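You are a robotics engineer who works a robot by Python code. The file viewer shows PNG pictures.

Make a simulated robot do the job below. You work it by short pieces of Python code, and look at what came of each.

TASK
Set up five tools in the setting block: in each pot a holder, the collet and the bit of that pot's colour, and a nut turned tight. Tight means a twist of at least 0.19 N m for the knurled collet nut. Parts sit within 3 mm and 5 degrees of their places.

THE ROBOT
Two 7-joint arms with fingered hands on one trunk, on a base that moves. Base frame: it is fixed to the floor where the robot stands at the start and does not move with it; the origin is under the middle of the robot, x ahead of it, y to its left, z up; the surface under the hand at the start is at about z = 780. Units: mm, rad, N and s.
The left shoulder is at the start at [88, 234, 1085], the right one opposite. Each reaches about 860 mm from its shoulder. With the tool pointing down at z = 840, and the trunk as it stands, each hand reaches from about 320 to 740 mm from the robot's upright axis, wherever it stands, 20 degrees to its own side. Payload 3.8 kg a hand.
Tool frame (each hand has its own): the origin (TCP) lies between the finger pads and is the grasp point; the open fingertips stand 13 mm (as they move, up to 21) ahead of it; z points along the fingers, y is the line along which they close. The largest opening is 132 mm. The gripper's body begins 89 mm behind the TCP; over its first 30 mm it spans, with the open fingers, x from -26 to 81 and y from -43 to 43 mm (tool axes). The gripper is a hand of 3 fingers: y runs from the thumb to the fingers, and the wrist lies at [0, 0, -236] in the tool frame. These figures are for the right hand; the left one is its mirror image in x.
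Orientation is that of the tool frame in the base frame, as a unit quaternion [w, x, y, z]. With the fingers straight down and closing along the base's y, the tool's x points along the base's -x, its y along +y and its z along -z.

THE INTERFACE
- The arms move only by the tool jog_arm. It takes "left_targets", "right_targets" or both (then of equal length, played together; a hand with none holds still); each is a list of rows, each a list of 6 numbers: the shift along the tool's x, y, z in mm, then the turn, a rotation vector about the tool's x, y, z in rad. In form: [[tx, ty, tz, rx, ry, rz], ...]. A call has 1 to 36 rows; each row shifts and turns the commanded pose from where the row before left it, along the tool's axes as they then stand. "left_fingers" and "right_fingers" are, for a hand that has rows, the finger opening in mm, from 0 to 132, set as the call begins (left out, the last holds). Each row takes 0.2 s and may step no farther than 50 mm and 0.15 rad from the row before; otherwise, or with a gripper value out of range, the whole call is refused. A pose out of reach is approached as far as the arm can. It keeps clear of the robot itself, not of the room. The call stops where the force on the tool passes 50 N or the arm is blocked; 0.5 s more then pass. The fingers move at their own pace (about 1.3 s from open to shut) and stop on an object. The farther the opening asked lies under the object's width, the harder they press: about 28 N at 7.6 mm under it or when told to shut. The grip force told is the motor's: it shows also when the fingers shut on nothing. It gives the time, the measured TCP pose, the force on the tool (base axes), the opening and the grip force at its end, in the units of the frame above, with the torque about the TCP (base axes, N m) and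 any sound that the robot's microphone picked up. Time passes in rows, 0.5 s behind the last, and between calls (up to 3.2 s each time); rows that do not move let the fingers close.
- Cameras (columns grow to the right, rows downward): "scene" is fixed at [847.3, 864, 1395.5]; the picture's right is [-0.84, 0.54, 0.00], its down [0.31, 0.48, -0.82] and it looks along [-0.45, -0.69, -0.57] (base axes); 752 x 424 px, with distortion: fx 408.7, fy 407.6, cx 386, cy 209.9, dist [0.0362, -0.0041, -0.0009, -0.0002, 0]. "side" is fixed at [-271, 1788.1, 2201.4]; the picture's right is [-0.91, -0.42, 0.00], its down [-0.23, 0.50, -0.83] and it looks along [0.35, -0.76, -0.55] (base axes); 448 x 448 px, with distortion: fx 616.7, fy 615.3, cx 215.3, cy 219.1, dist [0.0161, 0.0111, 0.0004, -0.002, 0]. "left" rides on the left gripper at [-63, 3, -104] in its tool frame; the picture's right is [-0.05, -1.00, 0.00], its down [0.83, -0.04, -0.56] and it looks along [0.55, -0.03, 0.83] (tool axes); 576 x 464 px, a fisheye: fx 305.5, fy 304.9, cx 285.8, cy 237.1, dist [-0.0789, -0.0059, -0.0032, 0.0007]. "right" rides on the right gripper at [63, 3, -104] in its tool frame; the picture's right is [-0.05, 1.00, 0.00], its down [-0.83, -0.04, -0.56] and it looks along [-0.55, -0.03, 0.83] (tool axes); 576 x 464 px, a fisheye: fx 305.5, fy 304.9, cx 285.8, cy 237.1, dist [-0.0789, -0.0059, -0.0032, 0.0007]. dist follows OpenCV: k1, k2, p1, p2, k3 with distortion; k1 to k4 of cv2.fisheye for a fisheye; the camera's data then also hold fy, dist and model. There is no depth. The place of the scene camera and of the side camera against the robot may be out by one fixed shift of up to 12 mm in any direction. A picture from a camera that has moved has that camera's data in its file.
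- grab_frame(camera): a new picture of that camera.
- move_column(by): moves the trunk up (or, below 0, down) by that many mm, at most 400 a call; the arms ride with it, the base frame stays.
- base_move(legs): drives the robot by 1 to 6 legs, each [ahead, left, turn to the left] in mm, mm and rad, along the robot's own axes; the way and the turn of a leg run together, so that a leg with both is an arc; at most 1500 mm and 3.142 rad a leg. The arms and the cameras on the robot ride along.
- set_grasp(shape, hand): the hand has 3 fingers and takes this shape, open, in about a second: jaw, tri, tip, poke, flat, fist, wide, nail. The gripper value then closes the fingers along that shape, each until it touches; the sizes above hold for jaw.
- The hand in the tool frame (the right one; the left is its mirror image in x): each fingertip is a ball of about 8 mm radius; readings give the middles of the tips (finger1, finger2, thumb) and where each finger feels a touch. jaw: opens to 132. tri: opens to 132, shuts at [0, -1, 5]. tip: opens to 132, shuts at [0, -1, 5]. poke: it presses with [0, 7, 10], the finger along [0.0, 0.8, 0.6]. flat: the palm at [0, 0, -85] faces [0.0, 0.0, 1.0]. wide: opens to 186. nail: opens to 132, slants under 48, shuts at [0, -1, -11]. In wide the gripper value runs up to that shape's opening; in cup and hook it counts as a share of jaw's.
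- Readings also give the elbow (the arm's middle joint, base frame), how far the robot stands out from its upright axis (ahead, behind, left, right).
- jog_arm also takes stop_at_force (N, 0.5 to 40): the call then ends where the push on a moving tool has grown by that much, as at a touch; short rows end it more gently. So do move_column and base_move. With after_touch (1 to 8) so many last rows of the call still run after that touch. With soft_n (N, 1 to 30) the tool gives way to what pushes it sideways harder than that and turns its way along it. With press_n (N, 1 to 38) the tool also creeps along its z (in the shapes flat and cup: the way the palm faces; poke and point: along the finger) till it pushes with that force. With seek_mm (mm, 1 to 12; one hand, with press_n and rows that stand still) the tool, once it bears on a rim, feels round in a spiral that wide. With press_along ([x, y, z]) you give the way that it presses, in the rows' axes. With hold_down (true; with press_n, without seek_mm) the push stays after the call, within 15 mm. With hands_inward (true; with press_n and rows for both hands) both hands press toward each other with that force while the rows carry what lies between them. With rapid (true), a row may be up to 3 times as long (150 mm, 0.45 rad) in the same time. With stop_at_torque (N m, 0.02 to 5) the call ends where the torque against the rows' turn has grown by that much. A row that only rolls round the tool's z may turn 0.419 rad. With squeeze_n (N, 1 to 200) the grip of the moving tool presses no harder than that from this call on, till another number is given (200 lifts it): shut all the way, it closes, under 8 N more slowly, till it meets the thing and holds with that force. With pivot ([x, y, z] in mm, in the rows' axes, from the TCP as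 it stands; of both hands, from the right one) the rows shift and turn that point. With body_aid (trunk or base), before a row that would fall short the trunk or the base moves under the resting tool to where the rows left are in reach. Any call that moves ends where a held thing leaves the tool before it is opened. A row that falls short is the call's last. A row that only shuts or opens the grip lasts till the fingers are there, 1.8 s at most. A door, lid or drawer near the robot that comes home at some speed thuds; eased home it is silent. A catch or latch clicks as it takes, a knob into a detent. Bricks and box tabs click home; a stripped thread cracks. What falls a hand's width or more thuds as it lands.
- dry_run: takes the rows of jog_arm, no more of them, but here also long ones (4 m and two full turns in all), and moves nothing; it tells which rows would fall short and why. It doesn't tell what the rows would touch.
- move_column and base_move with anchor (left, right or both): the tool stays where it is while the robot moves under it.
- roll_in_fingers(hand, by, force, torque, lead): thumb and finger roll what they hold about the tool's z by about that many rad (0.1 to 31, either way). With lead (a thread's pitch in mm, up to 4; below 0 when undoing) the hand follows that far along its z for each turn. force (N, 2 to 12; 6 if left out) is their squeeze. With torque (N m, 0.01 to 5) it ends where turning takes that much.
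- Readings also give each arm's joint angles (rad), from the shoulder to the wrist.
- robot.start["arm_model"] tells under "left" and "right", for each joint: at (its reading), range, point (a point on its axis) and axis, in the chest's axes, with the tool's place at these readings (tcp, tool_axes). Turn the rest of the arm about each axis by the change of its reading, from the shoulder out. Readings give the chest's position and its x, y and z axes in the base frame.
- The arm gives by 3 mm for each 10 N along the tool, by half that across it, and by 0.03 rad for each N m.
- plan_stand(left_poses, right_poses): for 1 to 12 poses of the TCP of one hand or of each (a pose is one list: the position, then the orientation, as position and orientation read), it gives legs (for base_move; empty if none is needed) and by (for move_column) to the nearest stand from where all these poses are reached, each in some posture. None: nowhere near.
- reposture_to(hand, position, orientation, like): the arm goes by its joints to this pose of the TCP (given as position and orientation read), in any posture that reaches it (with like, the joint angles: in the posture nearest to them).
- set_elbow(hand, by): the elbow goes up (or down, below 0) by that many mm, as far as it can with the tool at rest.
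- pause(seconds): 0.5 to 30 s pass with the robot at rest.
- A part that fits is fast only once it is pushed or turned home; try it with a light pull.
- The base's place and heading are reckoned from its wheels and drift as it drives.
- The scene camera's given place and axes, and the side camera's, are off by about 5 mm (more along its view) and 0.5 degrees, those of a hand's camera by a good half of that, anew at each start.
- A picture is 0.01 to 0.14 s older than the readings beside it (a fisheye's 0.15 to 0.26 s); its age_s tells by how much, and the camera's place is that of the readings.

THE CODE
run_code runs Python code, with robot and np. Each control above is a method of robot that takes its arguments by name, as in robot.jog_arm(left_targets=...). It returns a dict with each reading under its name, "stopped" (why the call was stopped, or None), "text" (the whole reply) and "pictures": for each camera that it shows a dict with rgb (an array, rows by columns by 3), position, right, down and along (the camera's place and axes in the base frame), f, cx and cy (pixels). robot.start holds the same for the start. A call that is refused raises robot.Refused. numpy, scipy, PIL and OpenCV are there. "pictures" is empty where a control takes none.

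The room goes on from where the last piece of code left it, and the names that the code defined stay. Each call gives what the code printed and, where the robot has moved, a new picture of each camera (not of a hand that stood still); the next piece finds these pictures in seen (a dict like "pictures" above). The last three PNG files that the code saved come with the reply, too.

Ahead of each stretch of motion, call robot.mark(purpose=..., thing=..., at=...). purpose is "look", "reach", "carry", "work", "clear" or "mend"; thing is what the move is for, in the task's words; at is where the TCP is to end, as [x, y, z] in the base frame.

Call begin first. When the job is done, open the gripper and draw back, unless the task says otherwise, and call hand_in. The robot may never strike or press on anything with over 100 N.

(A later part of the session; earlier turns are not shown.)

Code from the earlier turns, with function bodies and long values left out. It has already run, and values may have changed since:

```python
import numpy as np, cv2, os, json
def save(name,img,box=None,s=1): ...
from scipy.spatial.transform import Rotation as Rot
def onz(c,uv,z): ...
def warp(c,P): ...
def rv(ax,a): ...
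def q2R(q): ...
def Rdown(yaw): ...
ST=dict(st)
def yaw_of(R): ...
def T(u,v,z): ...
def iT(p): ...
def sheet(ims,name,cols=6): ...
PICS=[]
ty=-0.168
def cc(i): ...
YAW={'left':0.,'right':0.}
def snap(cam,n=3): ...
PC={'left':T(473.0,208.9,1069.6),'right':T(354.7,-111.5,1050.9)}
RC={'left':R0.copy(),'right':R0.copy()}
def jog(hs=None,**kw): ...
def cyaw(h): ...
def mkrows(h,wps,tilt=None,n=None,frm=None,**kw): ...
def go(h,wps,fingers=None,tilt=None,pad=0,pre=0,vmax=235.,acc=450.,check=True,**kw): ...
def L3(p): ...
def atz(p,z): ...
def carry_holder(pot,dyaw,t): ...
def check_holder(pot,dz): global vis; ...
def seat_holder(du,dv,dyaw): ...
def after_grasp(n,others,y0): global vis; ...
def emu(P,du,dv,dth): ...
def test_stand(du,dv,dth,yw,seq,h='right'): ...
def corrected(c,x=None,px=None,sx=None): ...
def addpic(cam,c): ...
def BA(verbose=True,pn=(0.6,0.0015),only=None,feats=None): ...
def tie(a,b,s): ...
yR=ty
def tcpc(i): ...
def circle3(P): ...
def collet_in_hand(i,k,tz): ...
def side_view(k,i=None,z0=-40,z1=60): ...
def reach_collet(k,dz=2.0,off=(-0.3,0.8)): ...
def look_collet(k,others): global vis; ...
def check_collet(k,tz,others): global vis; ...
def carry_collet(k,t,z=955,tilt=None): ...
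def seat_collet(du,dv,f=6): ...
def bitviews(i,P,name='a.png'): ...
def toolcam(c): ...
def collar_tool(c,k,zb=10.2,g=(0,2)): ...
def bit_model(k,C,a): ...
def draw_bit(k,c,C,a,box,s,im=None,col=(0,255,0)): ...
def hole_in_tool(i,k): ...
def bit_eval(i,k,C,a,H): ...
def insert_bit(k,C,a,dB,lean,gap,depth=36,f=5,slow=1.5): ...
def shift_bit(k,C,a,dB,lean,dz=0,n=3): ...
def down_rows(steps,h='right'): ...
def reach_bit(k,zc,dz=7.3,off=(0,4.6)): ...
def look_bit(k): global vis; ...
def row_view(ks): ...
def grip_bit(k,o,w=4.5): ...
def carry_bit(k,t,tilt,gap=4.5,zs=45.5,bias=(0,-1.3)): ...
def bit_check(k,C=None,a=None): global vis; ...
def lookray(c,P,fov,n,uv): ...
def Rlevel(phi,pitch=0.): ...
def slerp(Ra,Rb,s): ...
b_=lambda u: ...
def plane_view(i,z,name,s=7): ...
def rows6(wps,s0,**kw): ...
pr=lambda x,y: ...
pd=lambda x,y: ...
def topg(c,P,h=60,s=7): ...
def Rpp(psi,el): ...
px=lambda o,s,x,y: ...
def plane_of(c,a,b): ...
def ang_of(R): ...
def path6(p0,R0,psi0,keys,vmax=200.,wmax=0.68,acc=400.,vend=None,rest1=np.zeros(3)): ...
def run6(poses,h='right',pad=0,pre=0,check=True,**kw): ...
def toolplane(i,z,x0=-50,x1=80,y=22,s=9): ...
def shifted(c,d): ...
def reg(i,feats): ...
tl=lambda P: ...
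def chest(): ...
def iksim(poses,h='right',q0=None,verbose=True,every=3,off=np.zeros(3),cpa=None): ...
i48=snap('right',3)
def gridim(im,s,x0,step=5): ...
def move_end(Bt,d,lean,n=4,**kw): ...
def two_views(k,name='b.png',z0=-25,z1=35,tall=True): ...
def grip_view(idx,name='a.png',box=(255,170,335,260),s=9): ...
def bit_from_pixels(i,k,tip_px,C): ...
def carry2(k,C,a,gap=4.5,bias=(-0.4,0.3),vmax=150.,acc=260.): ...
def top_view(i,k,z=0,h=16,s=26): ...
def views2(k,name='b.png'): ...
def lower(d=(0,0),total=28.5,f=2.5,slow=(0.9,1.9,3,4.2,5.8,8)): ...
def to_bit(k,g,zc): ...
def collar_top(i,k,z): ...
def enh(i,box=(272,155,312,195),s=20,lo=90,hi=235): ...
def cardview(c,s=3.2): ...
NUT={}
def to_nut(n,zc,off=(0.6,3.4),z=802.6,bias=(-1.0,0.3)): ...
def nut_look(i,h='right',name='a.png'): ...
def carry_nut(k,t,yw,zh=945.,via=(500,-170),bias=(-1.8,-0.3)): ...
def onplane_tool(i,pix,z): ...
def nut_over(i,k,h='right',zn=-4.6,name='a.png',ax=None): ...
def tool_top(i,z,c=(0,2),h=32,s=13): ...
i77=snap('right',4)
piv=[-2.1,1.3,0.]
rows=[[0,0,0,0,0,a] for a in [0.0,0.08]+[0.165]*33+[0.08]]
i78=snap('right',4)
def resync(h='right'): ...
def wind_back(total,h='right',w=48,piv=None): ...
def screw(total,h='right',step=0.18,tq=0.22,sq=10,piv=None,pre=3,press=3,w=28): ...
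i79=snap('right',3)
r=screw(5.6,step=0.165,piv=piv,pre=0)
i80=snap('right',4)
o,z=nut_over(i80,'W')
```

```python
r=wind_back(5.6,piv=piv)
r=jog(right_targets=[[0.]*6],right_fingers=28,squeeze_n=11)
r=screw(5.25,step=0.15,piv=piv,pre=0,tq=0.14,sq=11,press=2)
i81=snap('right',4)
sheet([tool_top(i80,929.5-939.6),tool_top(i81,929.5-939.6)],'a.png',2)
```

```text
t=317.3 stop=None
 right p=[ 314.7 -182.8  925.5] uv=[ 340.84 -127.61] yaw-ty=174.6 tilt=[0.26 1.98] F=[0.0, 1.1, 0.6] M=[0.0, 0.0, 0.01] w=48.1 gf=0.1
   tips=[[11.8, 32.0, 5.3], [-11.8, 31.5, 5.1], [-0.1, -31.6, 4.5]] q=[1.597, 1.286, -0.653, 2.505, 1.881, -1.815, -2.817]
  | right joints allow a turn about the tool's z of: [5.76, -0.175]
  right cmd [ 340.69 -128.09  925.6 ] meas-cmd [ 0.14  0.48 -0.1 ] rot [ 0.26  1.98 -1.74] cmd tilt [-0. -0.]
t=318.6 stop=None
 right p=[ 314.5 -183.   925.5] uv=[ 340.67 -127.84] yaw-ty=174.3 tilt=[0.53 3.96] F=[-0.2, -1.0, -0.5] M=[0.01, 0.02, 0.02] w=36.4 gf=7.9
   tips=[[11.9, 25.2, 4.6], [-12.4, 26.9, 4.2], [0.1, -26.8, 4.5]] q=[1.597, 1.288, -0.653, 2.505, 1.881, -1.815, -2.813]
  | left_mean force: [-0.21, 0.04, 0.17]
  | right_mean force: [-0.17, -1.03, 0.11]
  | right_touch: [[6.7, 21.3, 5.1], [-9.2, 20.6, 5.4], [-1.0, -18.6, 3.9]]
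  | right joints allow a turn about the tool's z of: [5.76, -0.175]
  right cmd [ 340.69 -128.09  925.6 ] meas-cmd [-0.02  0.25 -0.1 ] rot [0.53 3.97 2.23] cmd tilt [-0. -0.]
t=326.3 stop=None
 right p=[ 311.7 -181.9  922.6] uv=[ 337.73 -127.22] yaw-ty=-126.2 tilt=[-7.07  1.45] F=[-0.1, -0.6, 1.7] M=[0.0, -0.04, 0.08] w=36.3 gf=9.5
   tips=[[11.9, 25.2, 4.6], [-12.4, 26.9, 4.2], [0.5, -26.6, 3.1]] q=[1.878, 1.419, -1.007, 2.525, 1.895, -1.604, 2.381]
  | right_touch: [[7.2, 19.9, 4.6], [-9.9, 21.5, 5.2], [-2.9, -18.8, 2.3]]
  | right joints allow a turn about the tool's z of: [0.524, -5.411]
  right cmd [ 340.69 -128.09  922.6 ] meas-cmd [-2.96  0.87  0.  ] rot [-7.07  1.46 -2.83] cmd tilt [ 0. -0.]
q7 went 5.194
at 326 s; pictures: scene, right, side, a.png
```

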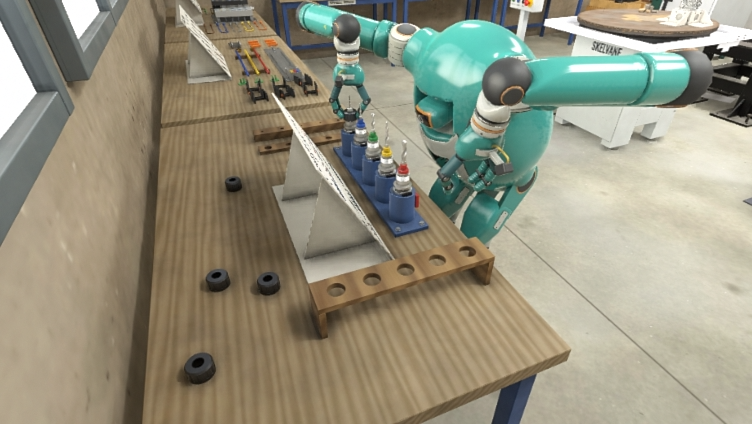

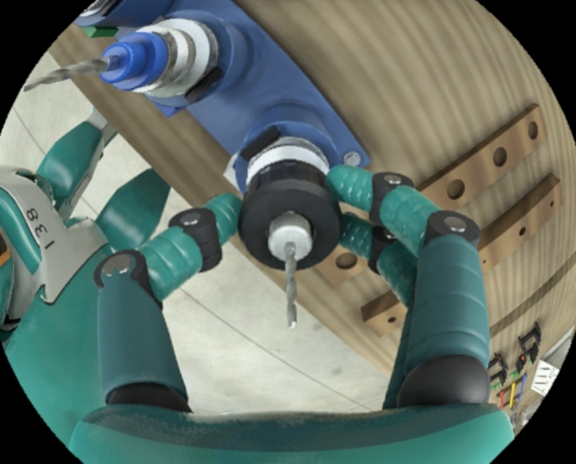

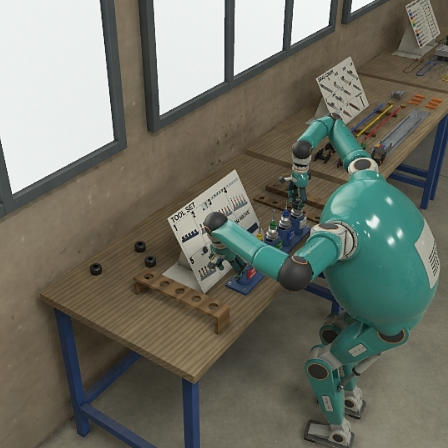

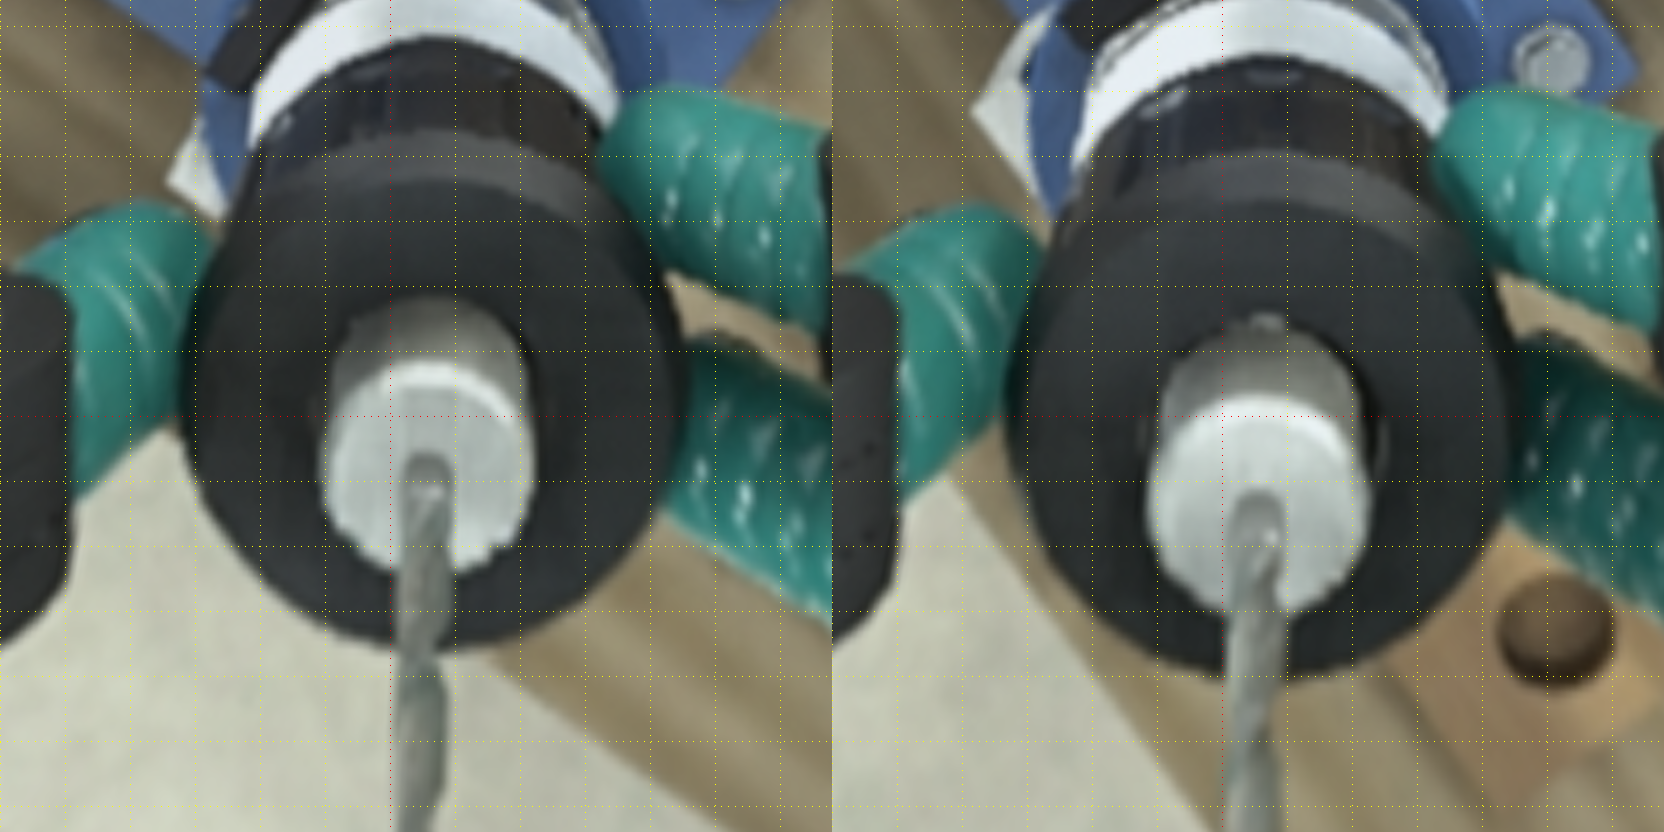

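```python
r=jog(right_targets=[[0,0,0,0,0,0.075]]*6+[[0.]*6]*2,pivot=piv,stop_at_torque=0.2)
print([l for l in r['text'].split('\n') if 'mean' in l or 'moment' in l or 'heard' in l])
i82=snap('right',4)
sheet([tool_top(i81,929.5-939.6),tool_top(i82,929.5-939.6)],'a.png',2)
```

```text
t=328.4 stop=None
 right p=[ 314.5 -182.2  922.5] uv=[ 340.54 -127.05] yaw-ty=-152.0 tilt=[-6.56  2.99] F=[0.7, -1.1, 0.3] M=[0.0, 0.01, 0.05] w=35.6 gf=7.7
   tips=[[12.7, 24.2, 5.5], [-12.4, 26.9, 4.2], [0.1, -25.3, 2.8]] q=[1.625, 1.299, -0.696, 2.508, 1.874, -1.789, 2.882]
  | left_mean force: [-0.48, -0.27, 0.13]
  | right_mean force: [1.02, -0.46, -0.22]
  | right_touch: [[7.1, 19.5, 5.2], [-9.5, 21.4, 5.2], [-1.6, -19.5, 1.9]]
  | right joints allow a turn about the tool's z of: [0.175, -5.934]
  right cmd [ 340.69 -128.09  922.6 ] meas-cmd [-0.15  1.04 -0.1 ] rot [-6.56  3.   -2.83] cmd tilt [ 0. -0.]
['left_mean force: [-0.48, -0.27, 0.13]', 'left_moment: [-0.01, 0.0, 0.02]', 'right_mean force: [1.02, -0.46, -0.22]', 'right_moment: [0.0, 0.01, 0.05]']
at 328 s; pictures: scene, right, side, a.png
```

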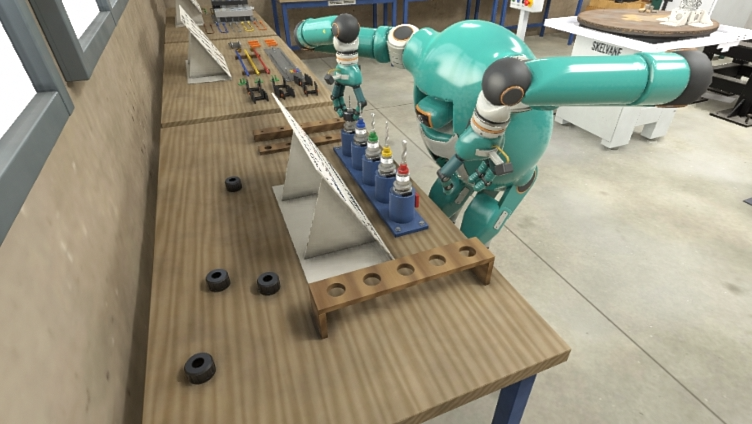

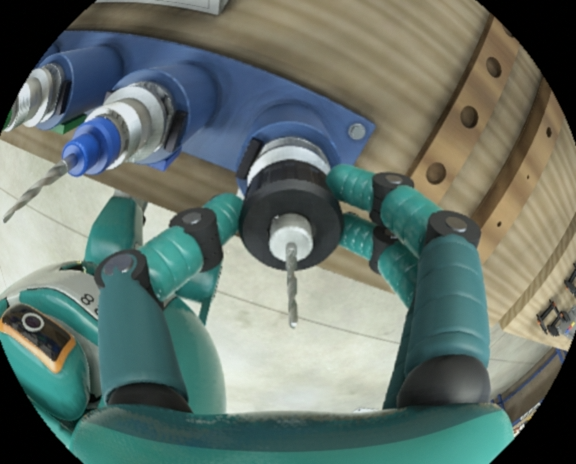

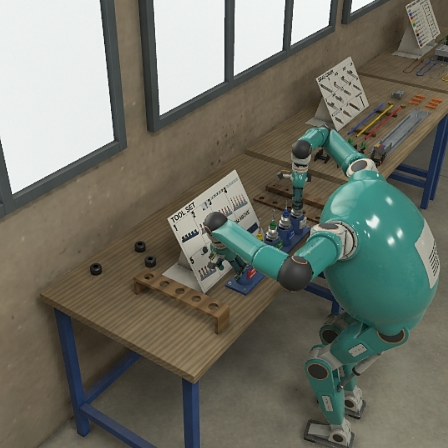

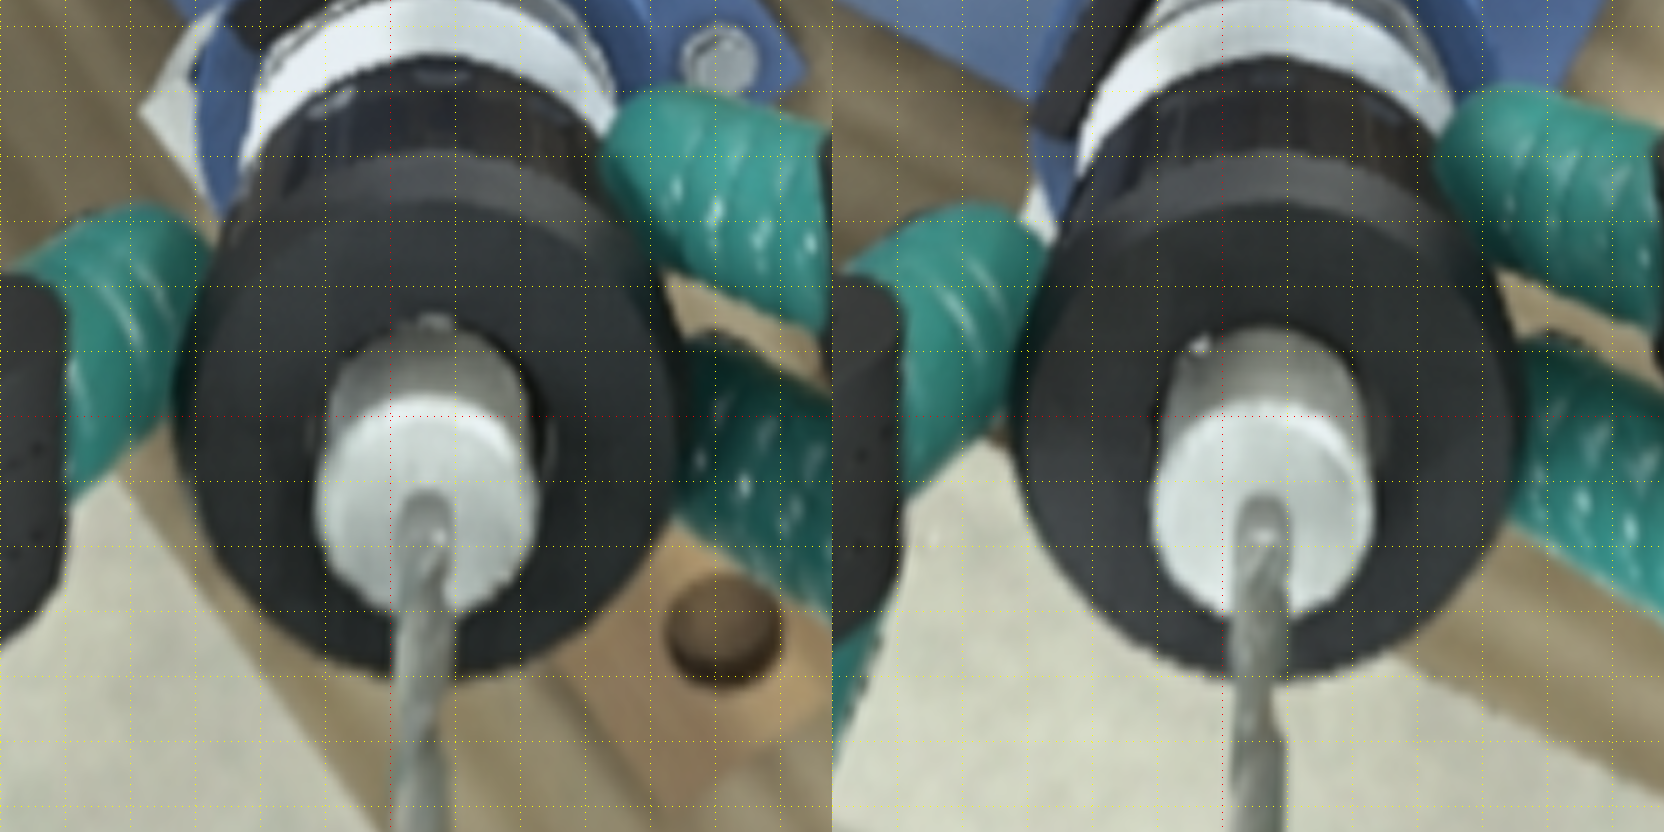

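```python
def wind_back(total,h='right',w=48,piv=None,up=0.):
    n=int(np.ceil(total/0.415))+1; prof=np.ones(n); prof[0]=prof[-1]=0.5; prof*=total/prof.sum()
    rows=[[0.]*6]+[[0,0,-up,0,0,0]]+[[0,0,0,0,0,-float(a)] for a in prof]
    return jog(**{h+'_targets':rows,h+'_fingers':w},pivot=piv)
r=wind_back(5.7,piv=piv,up=2.0)
r=jog(right_targets=[[0.]*6],right_fingers=28,squeeze_n=11)
r=screw(5.25,step=0.15,piv=piv,pre=0,tq=0.14,sq=11,press=2)
i83=snap('right',4)
sheet([tool_top(i82,929.5-939.6),tool_top(i83,929.5-939.6)],'a.png',2)
```

```text
t=333.1 stop=None
 right p=[ 314.6 -182.6  924.9] uv=[ 340.7  -127.42] yaw-ty=174.7 tilt=[0.26 1.98] F=[1.0, -0.3, 0.5] M=[0.0, 0.0, 0.0] w=47.7 gf=0.0
   tips=[[12.2, 31.4, 5.1], [-12.4, 31.8, 4.8], [-0.3, -33.1, 3.9]] q=[1.585, 1.283, -0.654, 2.505, 1.871, -1.813, -2.82]
  | right joints allow a turn about the tool's z of: [5.76, -0.175]
  right cmd [ 340.69 -128.09  924.6 ] meas-cmd [0.01 0.66 0.3 ] rot [ 0.26  1.98 -3.98] cmd tilt [-0. -0.]
t=334.1 stop=None
 right p=[ 314.8 -182.5  924.6] uv=[ 340.88 -127.29] yaw-ty=174.7 tilt=[0.26 1.98] F=[-0.7, -0.9, -0.1] M=[-0.04, 0.0, -0.01] w=34.9 gf=7.7
   tips=[[12.4, 25.6, 5.6], [-12.1, 27.7, 4.8], [0.0, -24.8, 4.4]] q=[1.585, 1.281, -0.656, 2.505, 1.871, -1.815, -2.819]
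  | left_mean force: [0.28, 0.02, 0.2]
  | right_mean force: [-0.2, -0.61, 0.29]
  | right_touch: [[8.9, 20.4, 5.0], [-10.1, 21.3, 5.5], [-1.5, -18.6, 3.6]]
  | right joints allow a turn about the tool's z of: [5.76, -0.175]
  right cmd [ 340.69 -128.09  924.6 ] meas-cmd [0.19 0.79 0.  ] rot [ 0.26  1.98 -3.72] cmd tilt [-0. -0.]
t=337.5 stop=stopped in row 15 (right hand): the torque grew by the amount asked; the commanded pose is now the measured one
 right p=[ 312.4 -187.1  922.5] uv=[ 339.29 -132.23] yaw-ty=69.0 tilt=[1.74 0.99] F=[0.2, 1.4, -0.2] M=[-0.02, 0.04, -0.05] w=34.9 gf=11.2
   tips=[[12.2, 25.5, 4.8], [-12.4, 26.4, 5.1], [0.0, -24.8, 4.4]] q=[1.676, 1.365, -0.777, 2.519, 1.881, -1.719, -1.011]
  | right_touch: [[8.8, 20.4, 4.7], [-8.1, 20.6, 5.0], [-0.9, -19.3, 3.9]]
  | right joints allow a turn about the tool's z of: [4.014, -2.094]
  | stopped in row 15 (right hand): the torque grew by the amount asked; the commanded pose is now the measured one
  right cmd [ 339.29 -132.23  922.5 ] meas-cmd [0. 0. 0.] rot [0. 0. 0.] cmd tilt [1.74 0.99]
q7 went 1.808
at 337 s; pictures: scene, right, side, a.png
```

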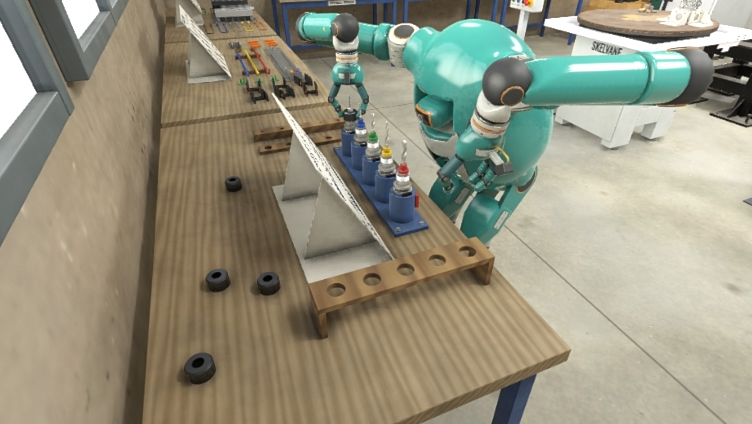

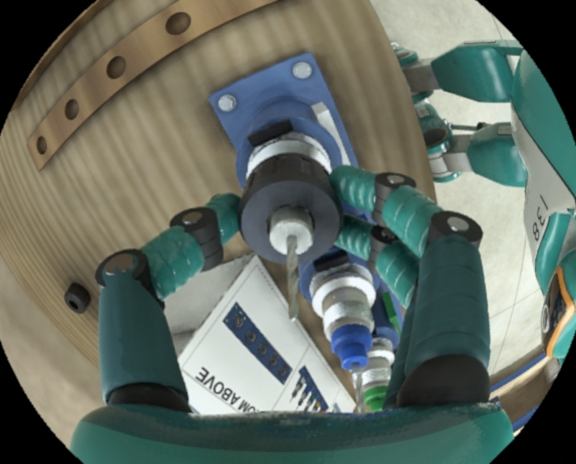

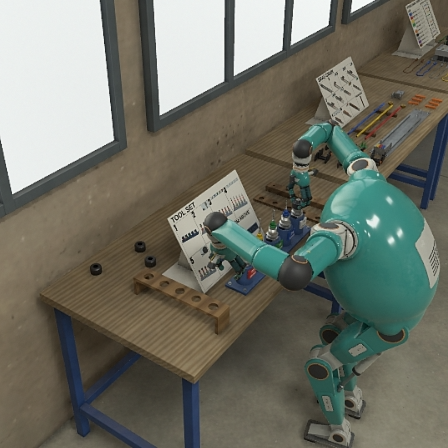

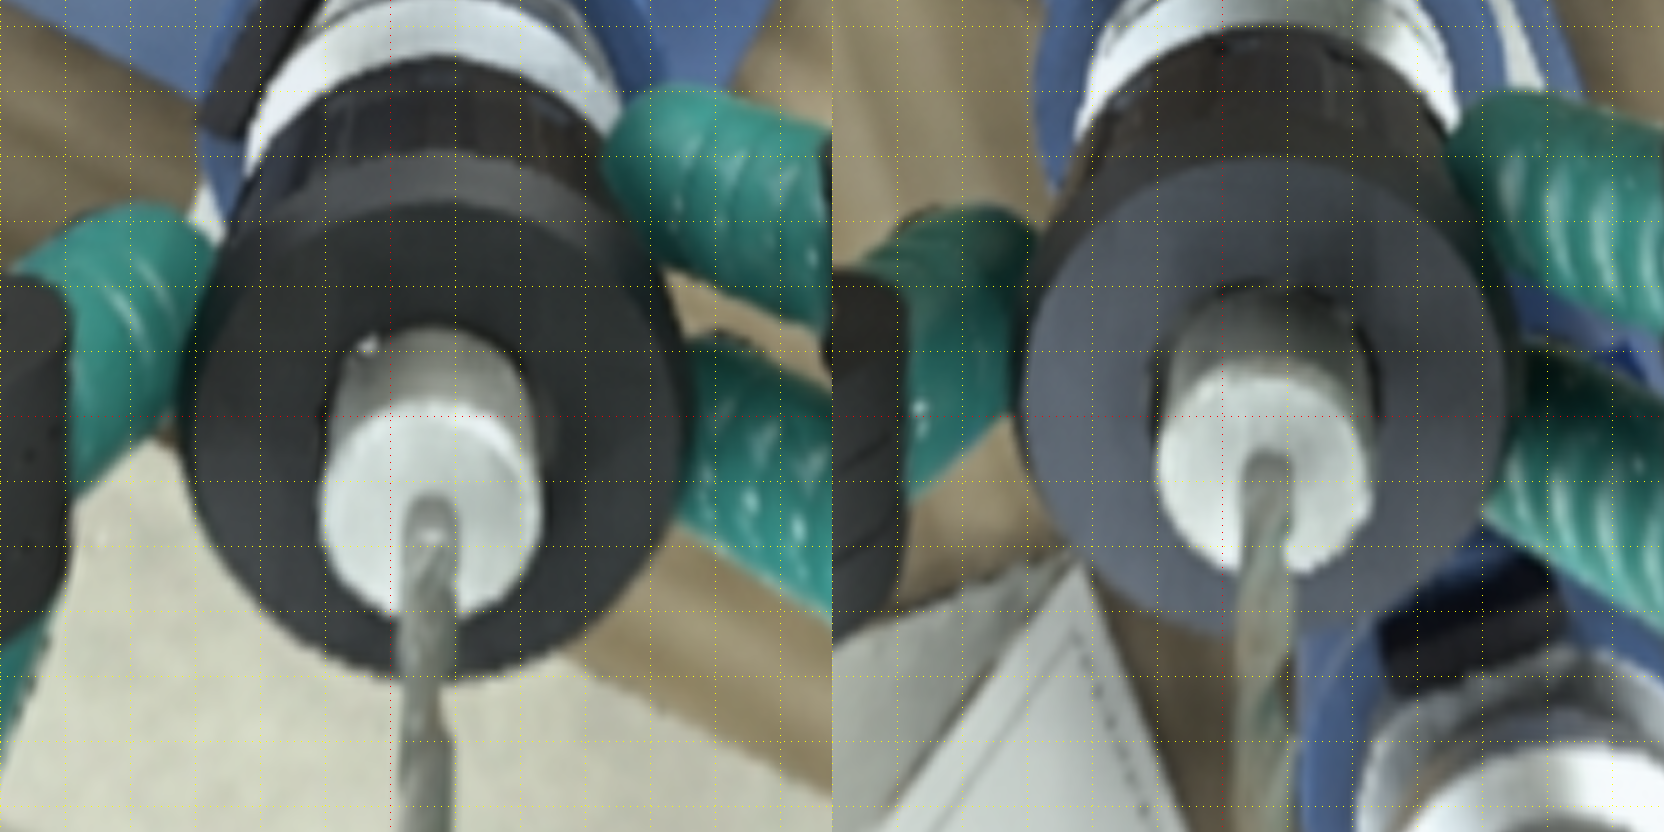

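```python
def tighten(da,h='right',n=4,sq=16,tq=0.4,piv=None):
    r=jog(**{h+'_targets':[[0,0,0,0,0,da/n]]*n+[[0.]*6]*1},pivot=piv,stop_at_torque=tq,squeeze_n=sq)
    print('   >>> twist',r[h+'_moment'][2],[l for l in r['text'].split('\n') if 'heard' in l]); return r
r=tighten(0.14,piv=piv)
i84=snap('right',4)
sheet([tool_top(i83,929.5-939.6),tool_top(i84,929.5-939.6)],'a.png',2)
```

```text
t=338.5 stop=None
 right p=[ 312.5 -186.8  923.5] uv=[ 339.34 -131.92] yaw-ty=61.1 tilt=[-0.93 -2.67] F=[0.8, 2.0, 0.1] M=[-0.01, -0.01, 0.25] w=34.3 gf=16.8
   tips=[[12.2, 25.5, 4.8], [-12.4, 26.4, 5.1], [-0.7, -23.8, 4.3]] q=[1.491, 1.22, -0.515, 2.51, 1.874, -1.911, -0.815]
  | right_touch: [[9.5, 19.9, 4.6], [-10.0, 22.2, 4.8], [0.1, -18.4, 4.0]]
  | right joints allow a turn about the tool's z of: [3.84, -2.094]
  right cmd [ 339.29 -132.23  922.5 ] meas-cmd [0.05 0.31 1.  ] rot [-2.79 -3.41 -2.21] cmd tilt [1.86 0.74]
   >>> twist 0.25 []
at 339 s; pictures: scene, right, side, a.png
```

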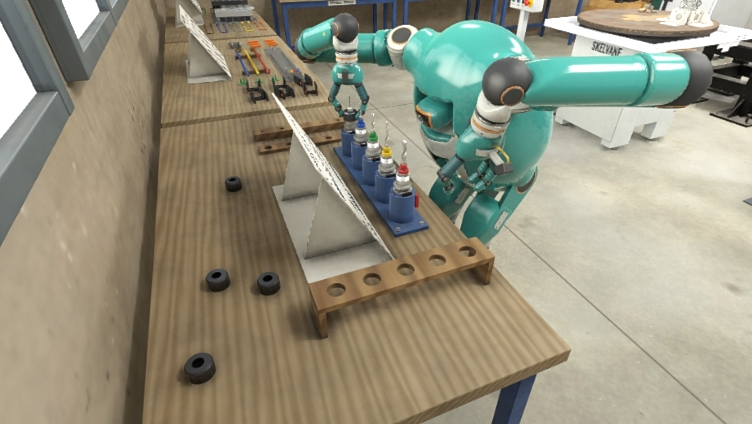

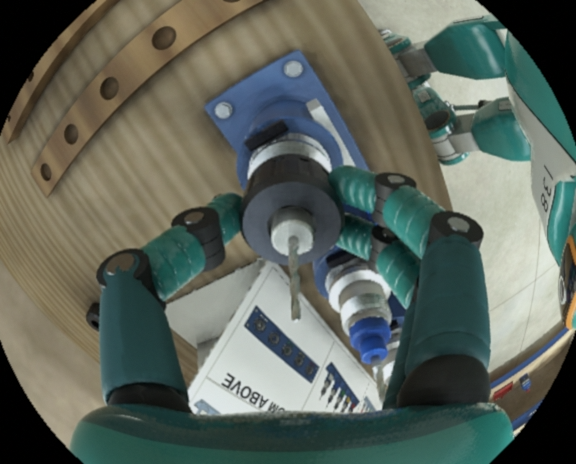

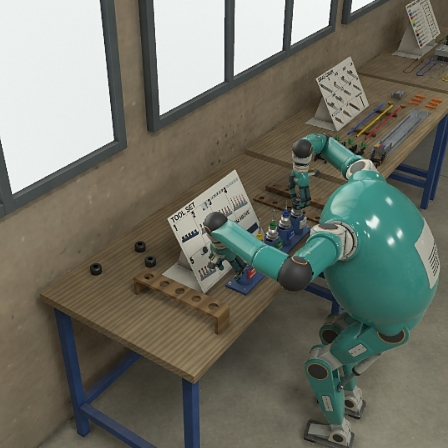

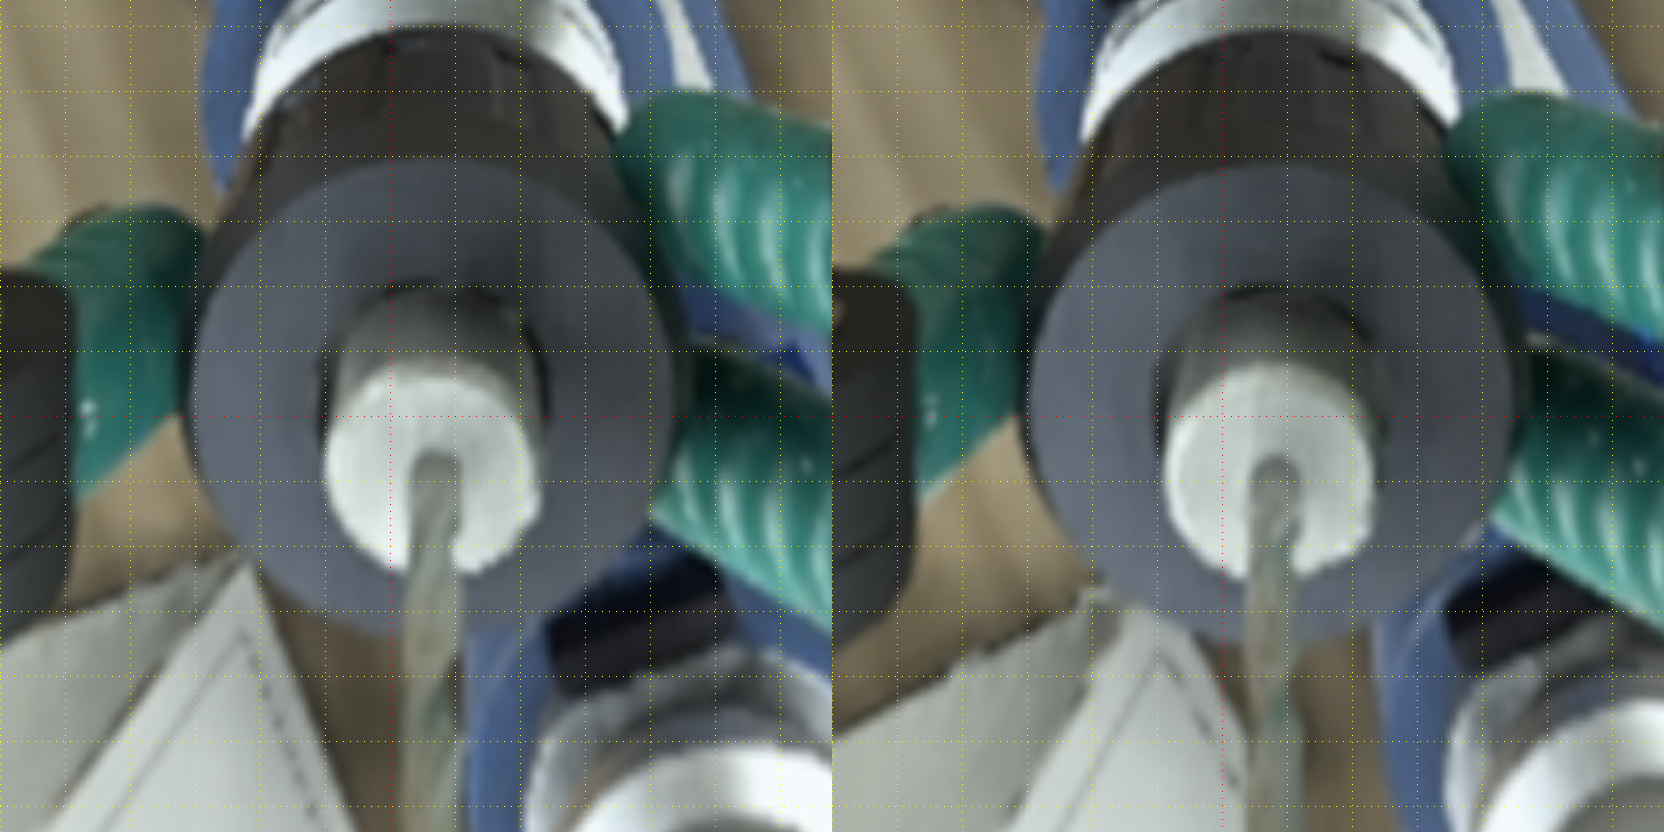

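```python
r=tighten(0.06,n=2,piv=piv,tq=0.2)
```

```text
t=339.4 stop=None
 right p=[ 312.1 -187.2  923.4] uv=[ 339.01 -132.38] yaw-ty=57.6 tilt=[8.12 1.43] F=[0.1, 0.9, 0.2] M=[0.05, 0.02, 0.21] w=34.4 gf=16.1
   tips=[[11.6, 24.9, 4.5], [-12.4, 26.4, 5.1], [-0.7, -23.8, 4.3]] q=[1.461, 1.178, -0.482, 2.512, 1.864, -1.958, -0.733]
  | right_touch: [[9.3, 20.7, 4.6], [-9.5, 21.9, 5.1], [-0.2, -18.4, 4.3]]
  | right joints allow a turn about the tool's z of: [3.665, -2.269]
  right cmd [ 339.29 -132.23  922.5 ] meas-cmd [-0.28 -0.15  0.9 ] rot [ 6.22  0.79 -2.3 ] cmd tilt [1.9  0.62]
   >>> twist 0.21 []
at 339 s; pictures: scene, right, side
```

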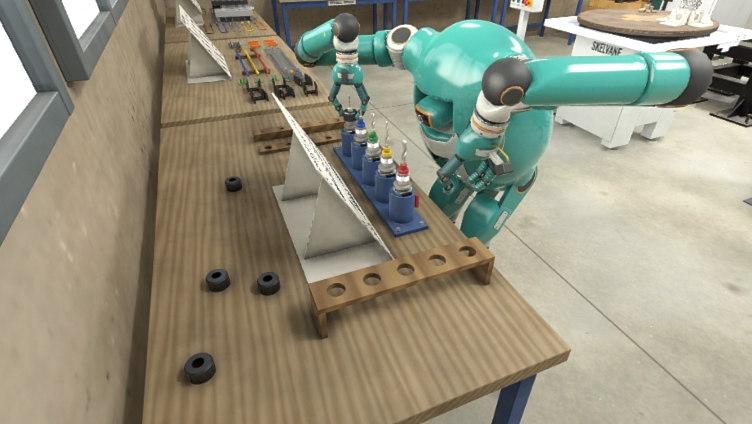

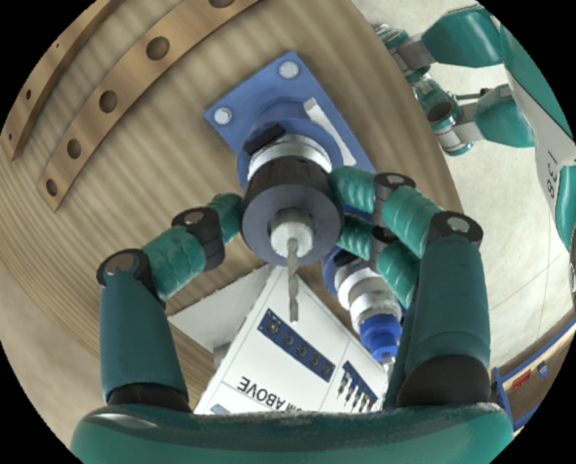

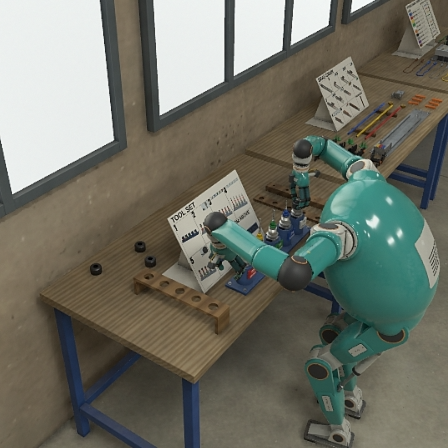

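```python
i85=snap('right',8)
r=tighten(0.2,n=4,piv=piv,tq=0.22)
i86=snap('right',8)
def knurl(idx,c=(-1.5,3.0),zt=-5.,name='a.png',sg=1):
    ims=[]
    for j in idx:
        A,Z=np.meshgrid(np.radians(np.arange(-80,80,0.15)),np.arange(zt-2,zt+32,0.125))
        im=warp(toolcam(PICS[j]),np.stack([c[0]+sg*21*np.cos(A),c[1]+21*np.sin(A),Z],-1)).astype(np.float32)
        im=np.clip(im*2.8,0,255).astype(np.uint8); im[::6,::67]=(255,0,0); ims.append(im)
    sheet(ims,name,1)
knurl([i83,i84,i85,i86])
```

```text
t=340.6 stop=None
 right p=[ 311.3 -187.9  923. ] uv=[ 338.34 -133.2 ] yaw-ty=46.5 tilt=[ 4.43 -0.63] F=[-0.1, -0.6, 0.1] M=[0.03, 0.02, 0.31] w=34.8 gf=16.1
   tips=[[12.0, 24.1, 3.9], [-12.4, 26.4, 5.1], [0.4, -24.6, 3.8]] q=[1.44, 1.166, -0.473, 2.512, 1.852, -1.967, -0.539]
  | right_touch: [[8.7, 20.1, 3.5], [-9.6, 21.8, 4.8], [0.5, -18.8, 4.0]]
  | right joints allow a turn about the tool's z of: [3.491, -2.443]
  right cmd [ 339.29 -132.23  922.5 ] meas-cmd [-0.95 -0.97  0.5 ] rot [ 2.44 -0.89 -7.3 ] cmd tilt [1.99 0.23]
   >>> twist 0.31 []
at 341 s; pictures: scene, right, side, a.png
```

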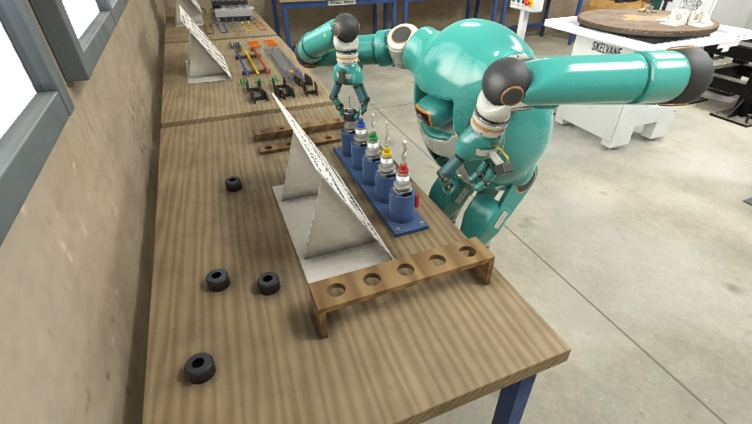

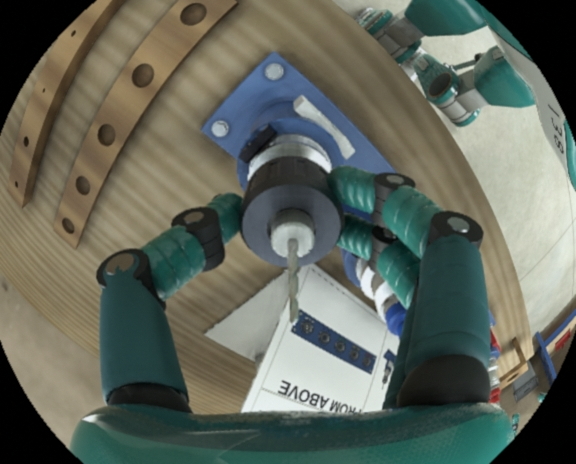

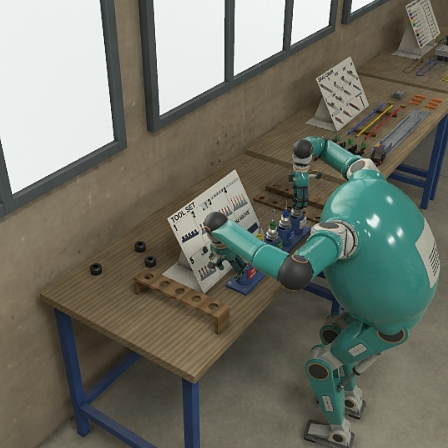

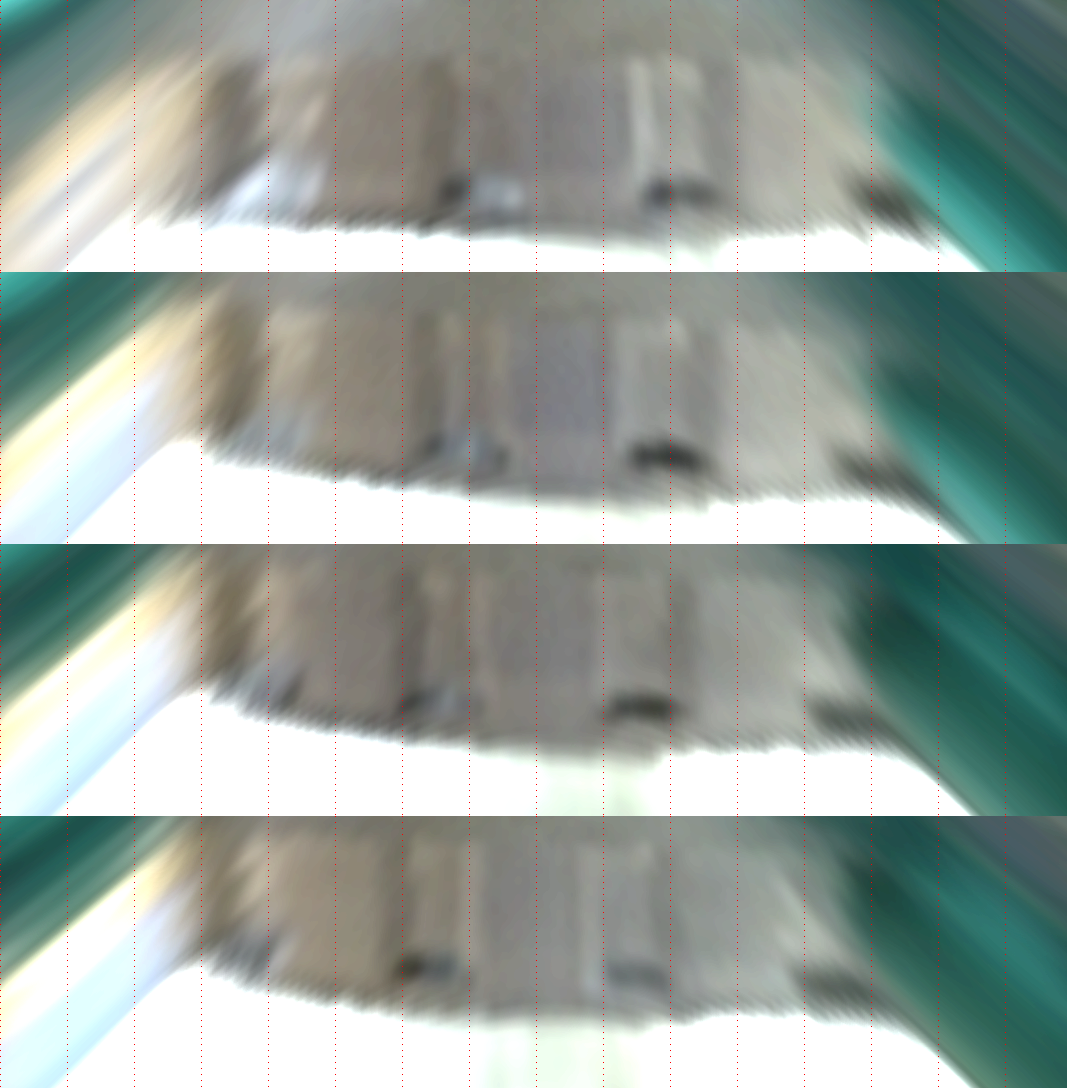

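```python
resync(); y0=cyaw('right'); print(np.degrees(y0-ty))
print('card base corner',iT(onz(cc(i48),(377,84),782)),iT(onz(cc(i48),(233,138),782)))
def to_nut(n,zc,off=(-0.9,3.0),z=802.6,bias=(-0.3,0.3),via=((470,-175,985),(620,-150,920))):
    g=atz(NUT[n]-Rdown(yR)@np.array([*off,0])+T(*bias,0),z); robot.mark(purpose='reach',thing='collet nut',at=L3(g))
    p=PC['right']; y0=cyaw('right')
    wps=[(atz(p,zc+6),y0,130,10)]+[(T(*v),yR,None,60) for v in via]+[(atz(g,850),yR,None,25),(g+[0,0,10],yR,80,3),(g,yR,25)]
    rows,y=mkrows('right',wps); pp,RR=PC['right'],RC['right']; poses=[]
    for row in rows: pp=pp+RR@np.array(row[:3]); RR=RR@Rot.from_rotvec(row[3:]).as_matrix(); poses.append((pp,RR))
    iksim(poses,every=4)
    return go('right',wps,fingers=56,pre=3,pad=1)
r=to_nut('n1',1000,off=(-0.2,3.0),bias=(0.9,0.3))
i87=snap('right',4); o=nut_look(i87); print(iT(np.array(r['right_elbow'])))
```

```text
46.45935984804813
card base corner [611.5 -33.2 782. ] [421.77 -31.6  782.  ]
0 [ 338. -133.  932.] [ 1.47  1.18 -0.47  2.5   1.88 -1.97 -0.54] dq 0.03 err 0.001 elbow [ 384. -402. 1046.]
4 [ 345. -135. 1005.] [ 1.71  1.25 -0.49  2.38  2.09 -1.98 -0.52] dq 0.02 err 0.001 elbow [ 386. -400. 1108.]
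8 [ 423. -160.  992.] [ 1.62  1.34 -0.55  2.17  1.9  -1.98 -0.39] dq 0.06 err 0.000 elbow [ 367. -425. 1101.]
12 [ 548. -162.  951.] [ 1.6   1.18 -0.66  1.74  1.58 -1.97 -0.49] dq 0.16 err 0.000 elbow [ 393. -390. 1071.]
16 [685. -88. 867.] [ 1.73  0.71 -0.72  0.94  1.14 -1.83 -0.91] dq 0.24 err 0.000 elbow [ 440. -246. 1038.]
20 [707. -67. 807.] [ 1.74  0.57 -0.74  0.66  1.06 -1.68 -1.03] dq 0.01 err 0.000 elbow [ 439. -200. 1026.]
21 [707. -67. 803.] [ 1.74  0.56 -0.75  0.65  1.06 -1.67 -1.03] dq 0.01 err 0.000 elbow [ 439. -199. 1024.]
t=346.8 stop=None
 right p=[ 683.2 -187.7  801.4] uv=[704.97 -70.82] yaw-ty=-0.5 tilt=[0. 0.] F=[0.3, -0.6, -0.9] M=[-0.03, 0.03, 0.04] w=55.3 gf=0.0
   tips=[[11.8, 36.4, 5.3], [-11.6, 36.3, 5.0], [-0.2, -37.3, 3.1]] q=[1.805, 0.634, -1.08, 0.674, 1.367, -1.564, -0.974]
  | right joints allow a turn about the tool's z of: [4.014, -1.92]
  right cmd [706.57 -67.36 802.6 ] meas-cmd [-1.61 -3.46 -1.2 ] rot [-0.    0.    8.25] cmd tilt [ 0. -0.]
z 801.4 hole in tool [ 0.58  5.63 -4.83] 9.27 0.15
[ 442.16 -211.34 1047.7 ]
at 347 s; pictures: scene, right, side, a.png
```

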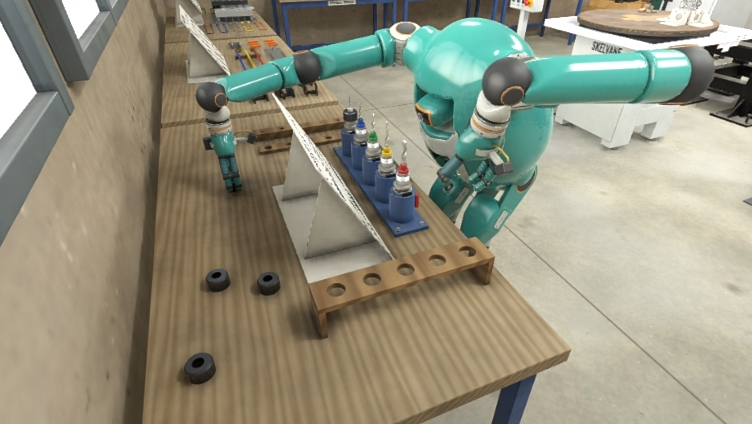

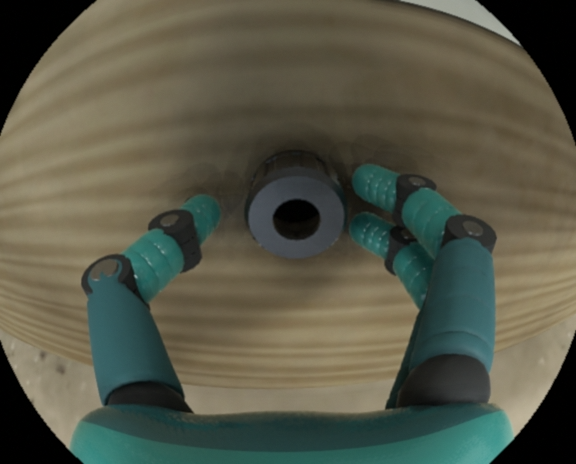

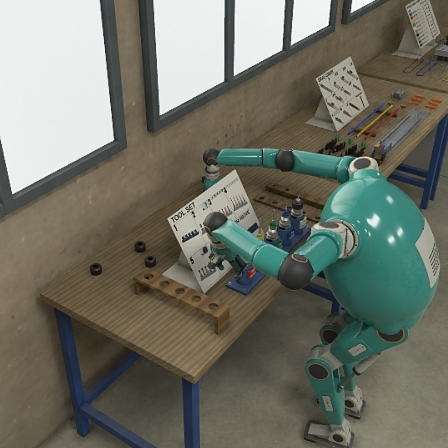

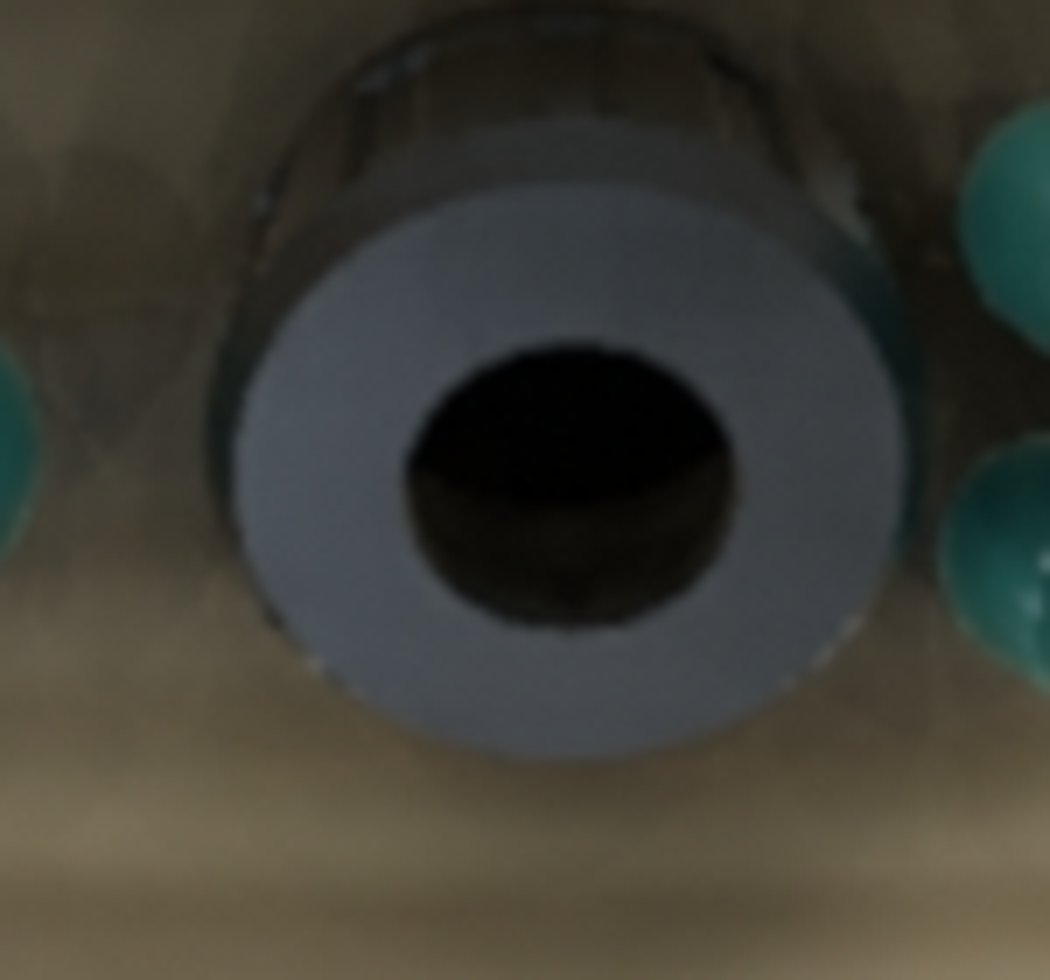

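```python
PC['right']=PC['right']+T(-1.3,-2.7,-0.6); RC['right']=RC['right']@rv([0,0,1],0.009)
r=jog(right_targets=[[0.2,2.4,0,0,0,0]]+[[0.]*6]*3,right_fingers=28,squeeze_n=14)
i88=snap('right',4); o=nut_look(i88); print(circle3(ST['right_fingertips']))
```

```text
t=348.1 stop=None
 right p=[ 684.7 -183.9  801.9] uv=[705.81 -66.82] yaw-ty=-0.5 tilt=[0. 0.] F=[-0.2, 0.0, 0.2] M=[0.04, -0.06, 0.02] w=36.2 gf=13.6
   tips=[[11.6, 25.7, 4.8], [-12.1, 25.0, 4.5], [-0.1, -25.4, 4.6]] q=[1.805, 0.627, -1.08, 0.668, 1.365, -1.562, -0.972]
  | left_mean force: [-0.3, -0.25, 0.05]
  | right_mean force: [0.28, 0.04, -0.25]
  | right_touch: [[10.1, 20.3, 5.5], [-10.1, 20.7, 5.1], [0.9, -19.3, 3.9]]
  | right joints allow a turn about the tool's z of: [4.014, -1.92]
  right cmd [705.1  -67.65 802.  ] meas-cmd [ 0.71  0.83 -0.1 ] rot [-0.    0.   -0.75] cmd tilt [ 0. -0.]
z 802.3 hole in tool [-1.05  2.94 -3.91] 9.55 0.15
(array([0.46, 1.36]), np.float64(26.767379853735413))
at 348 s; pictures: scene, right, side, a.png
```

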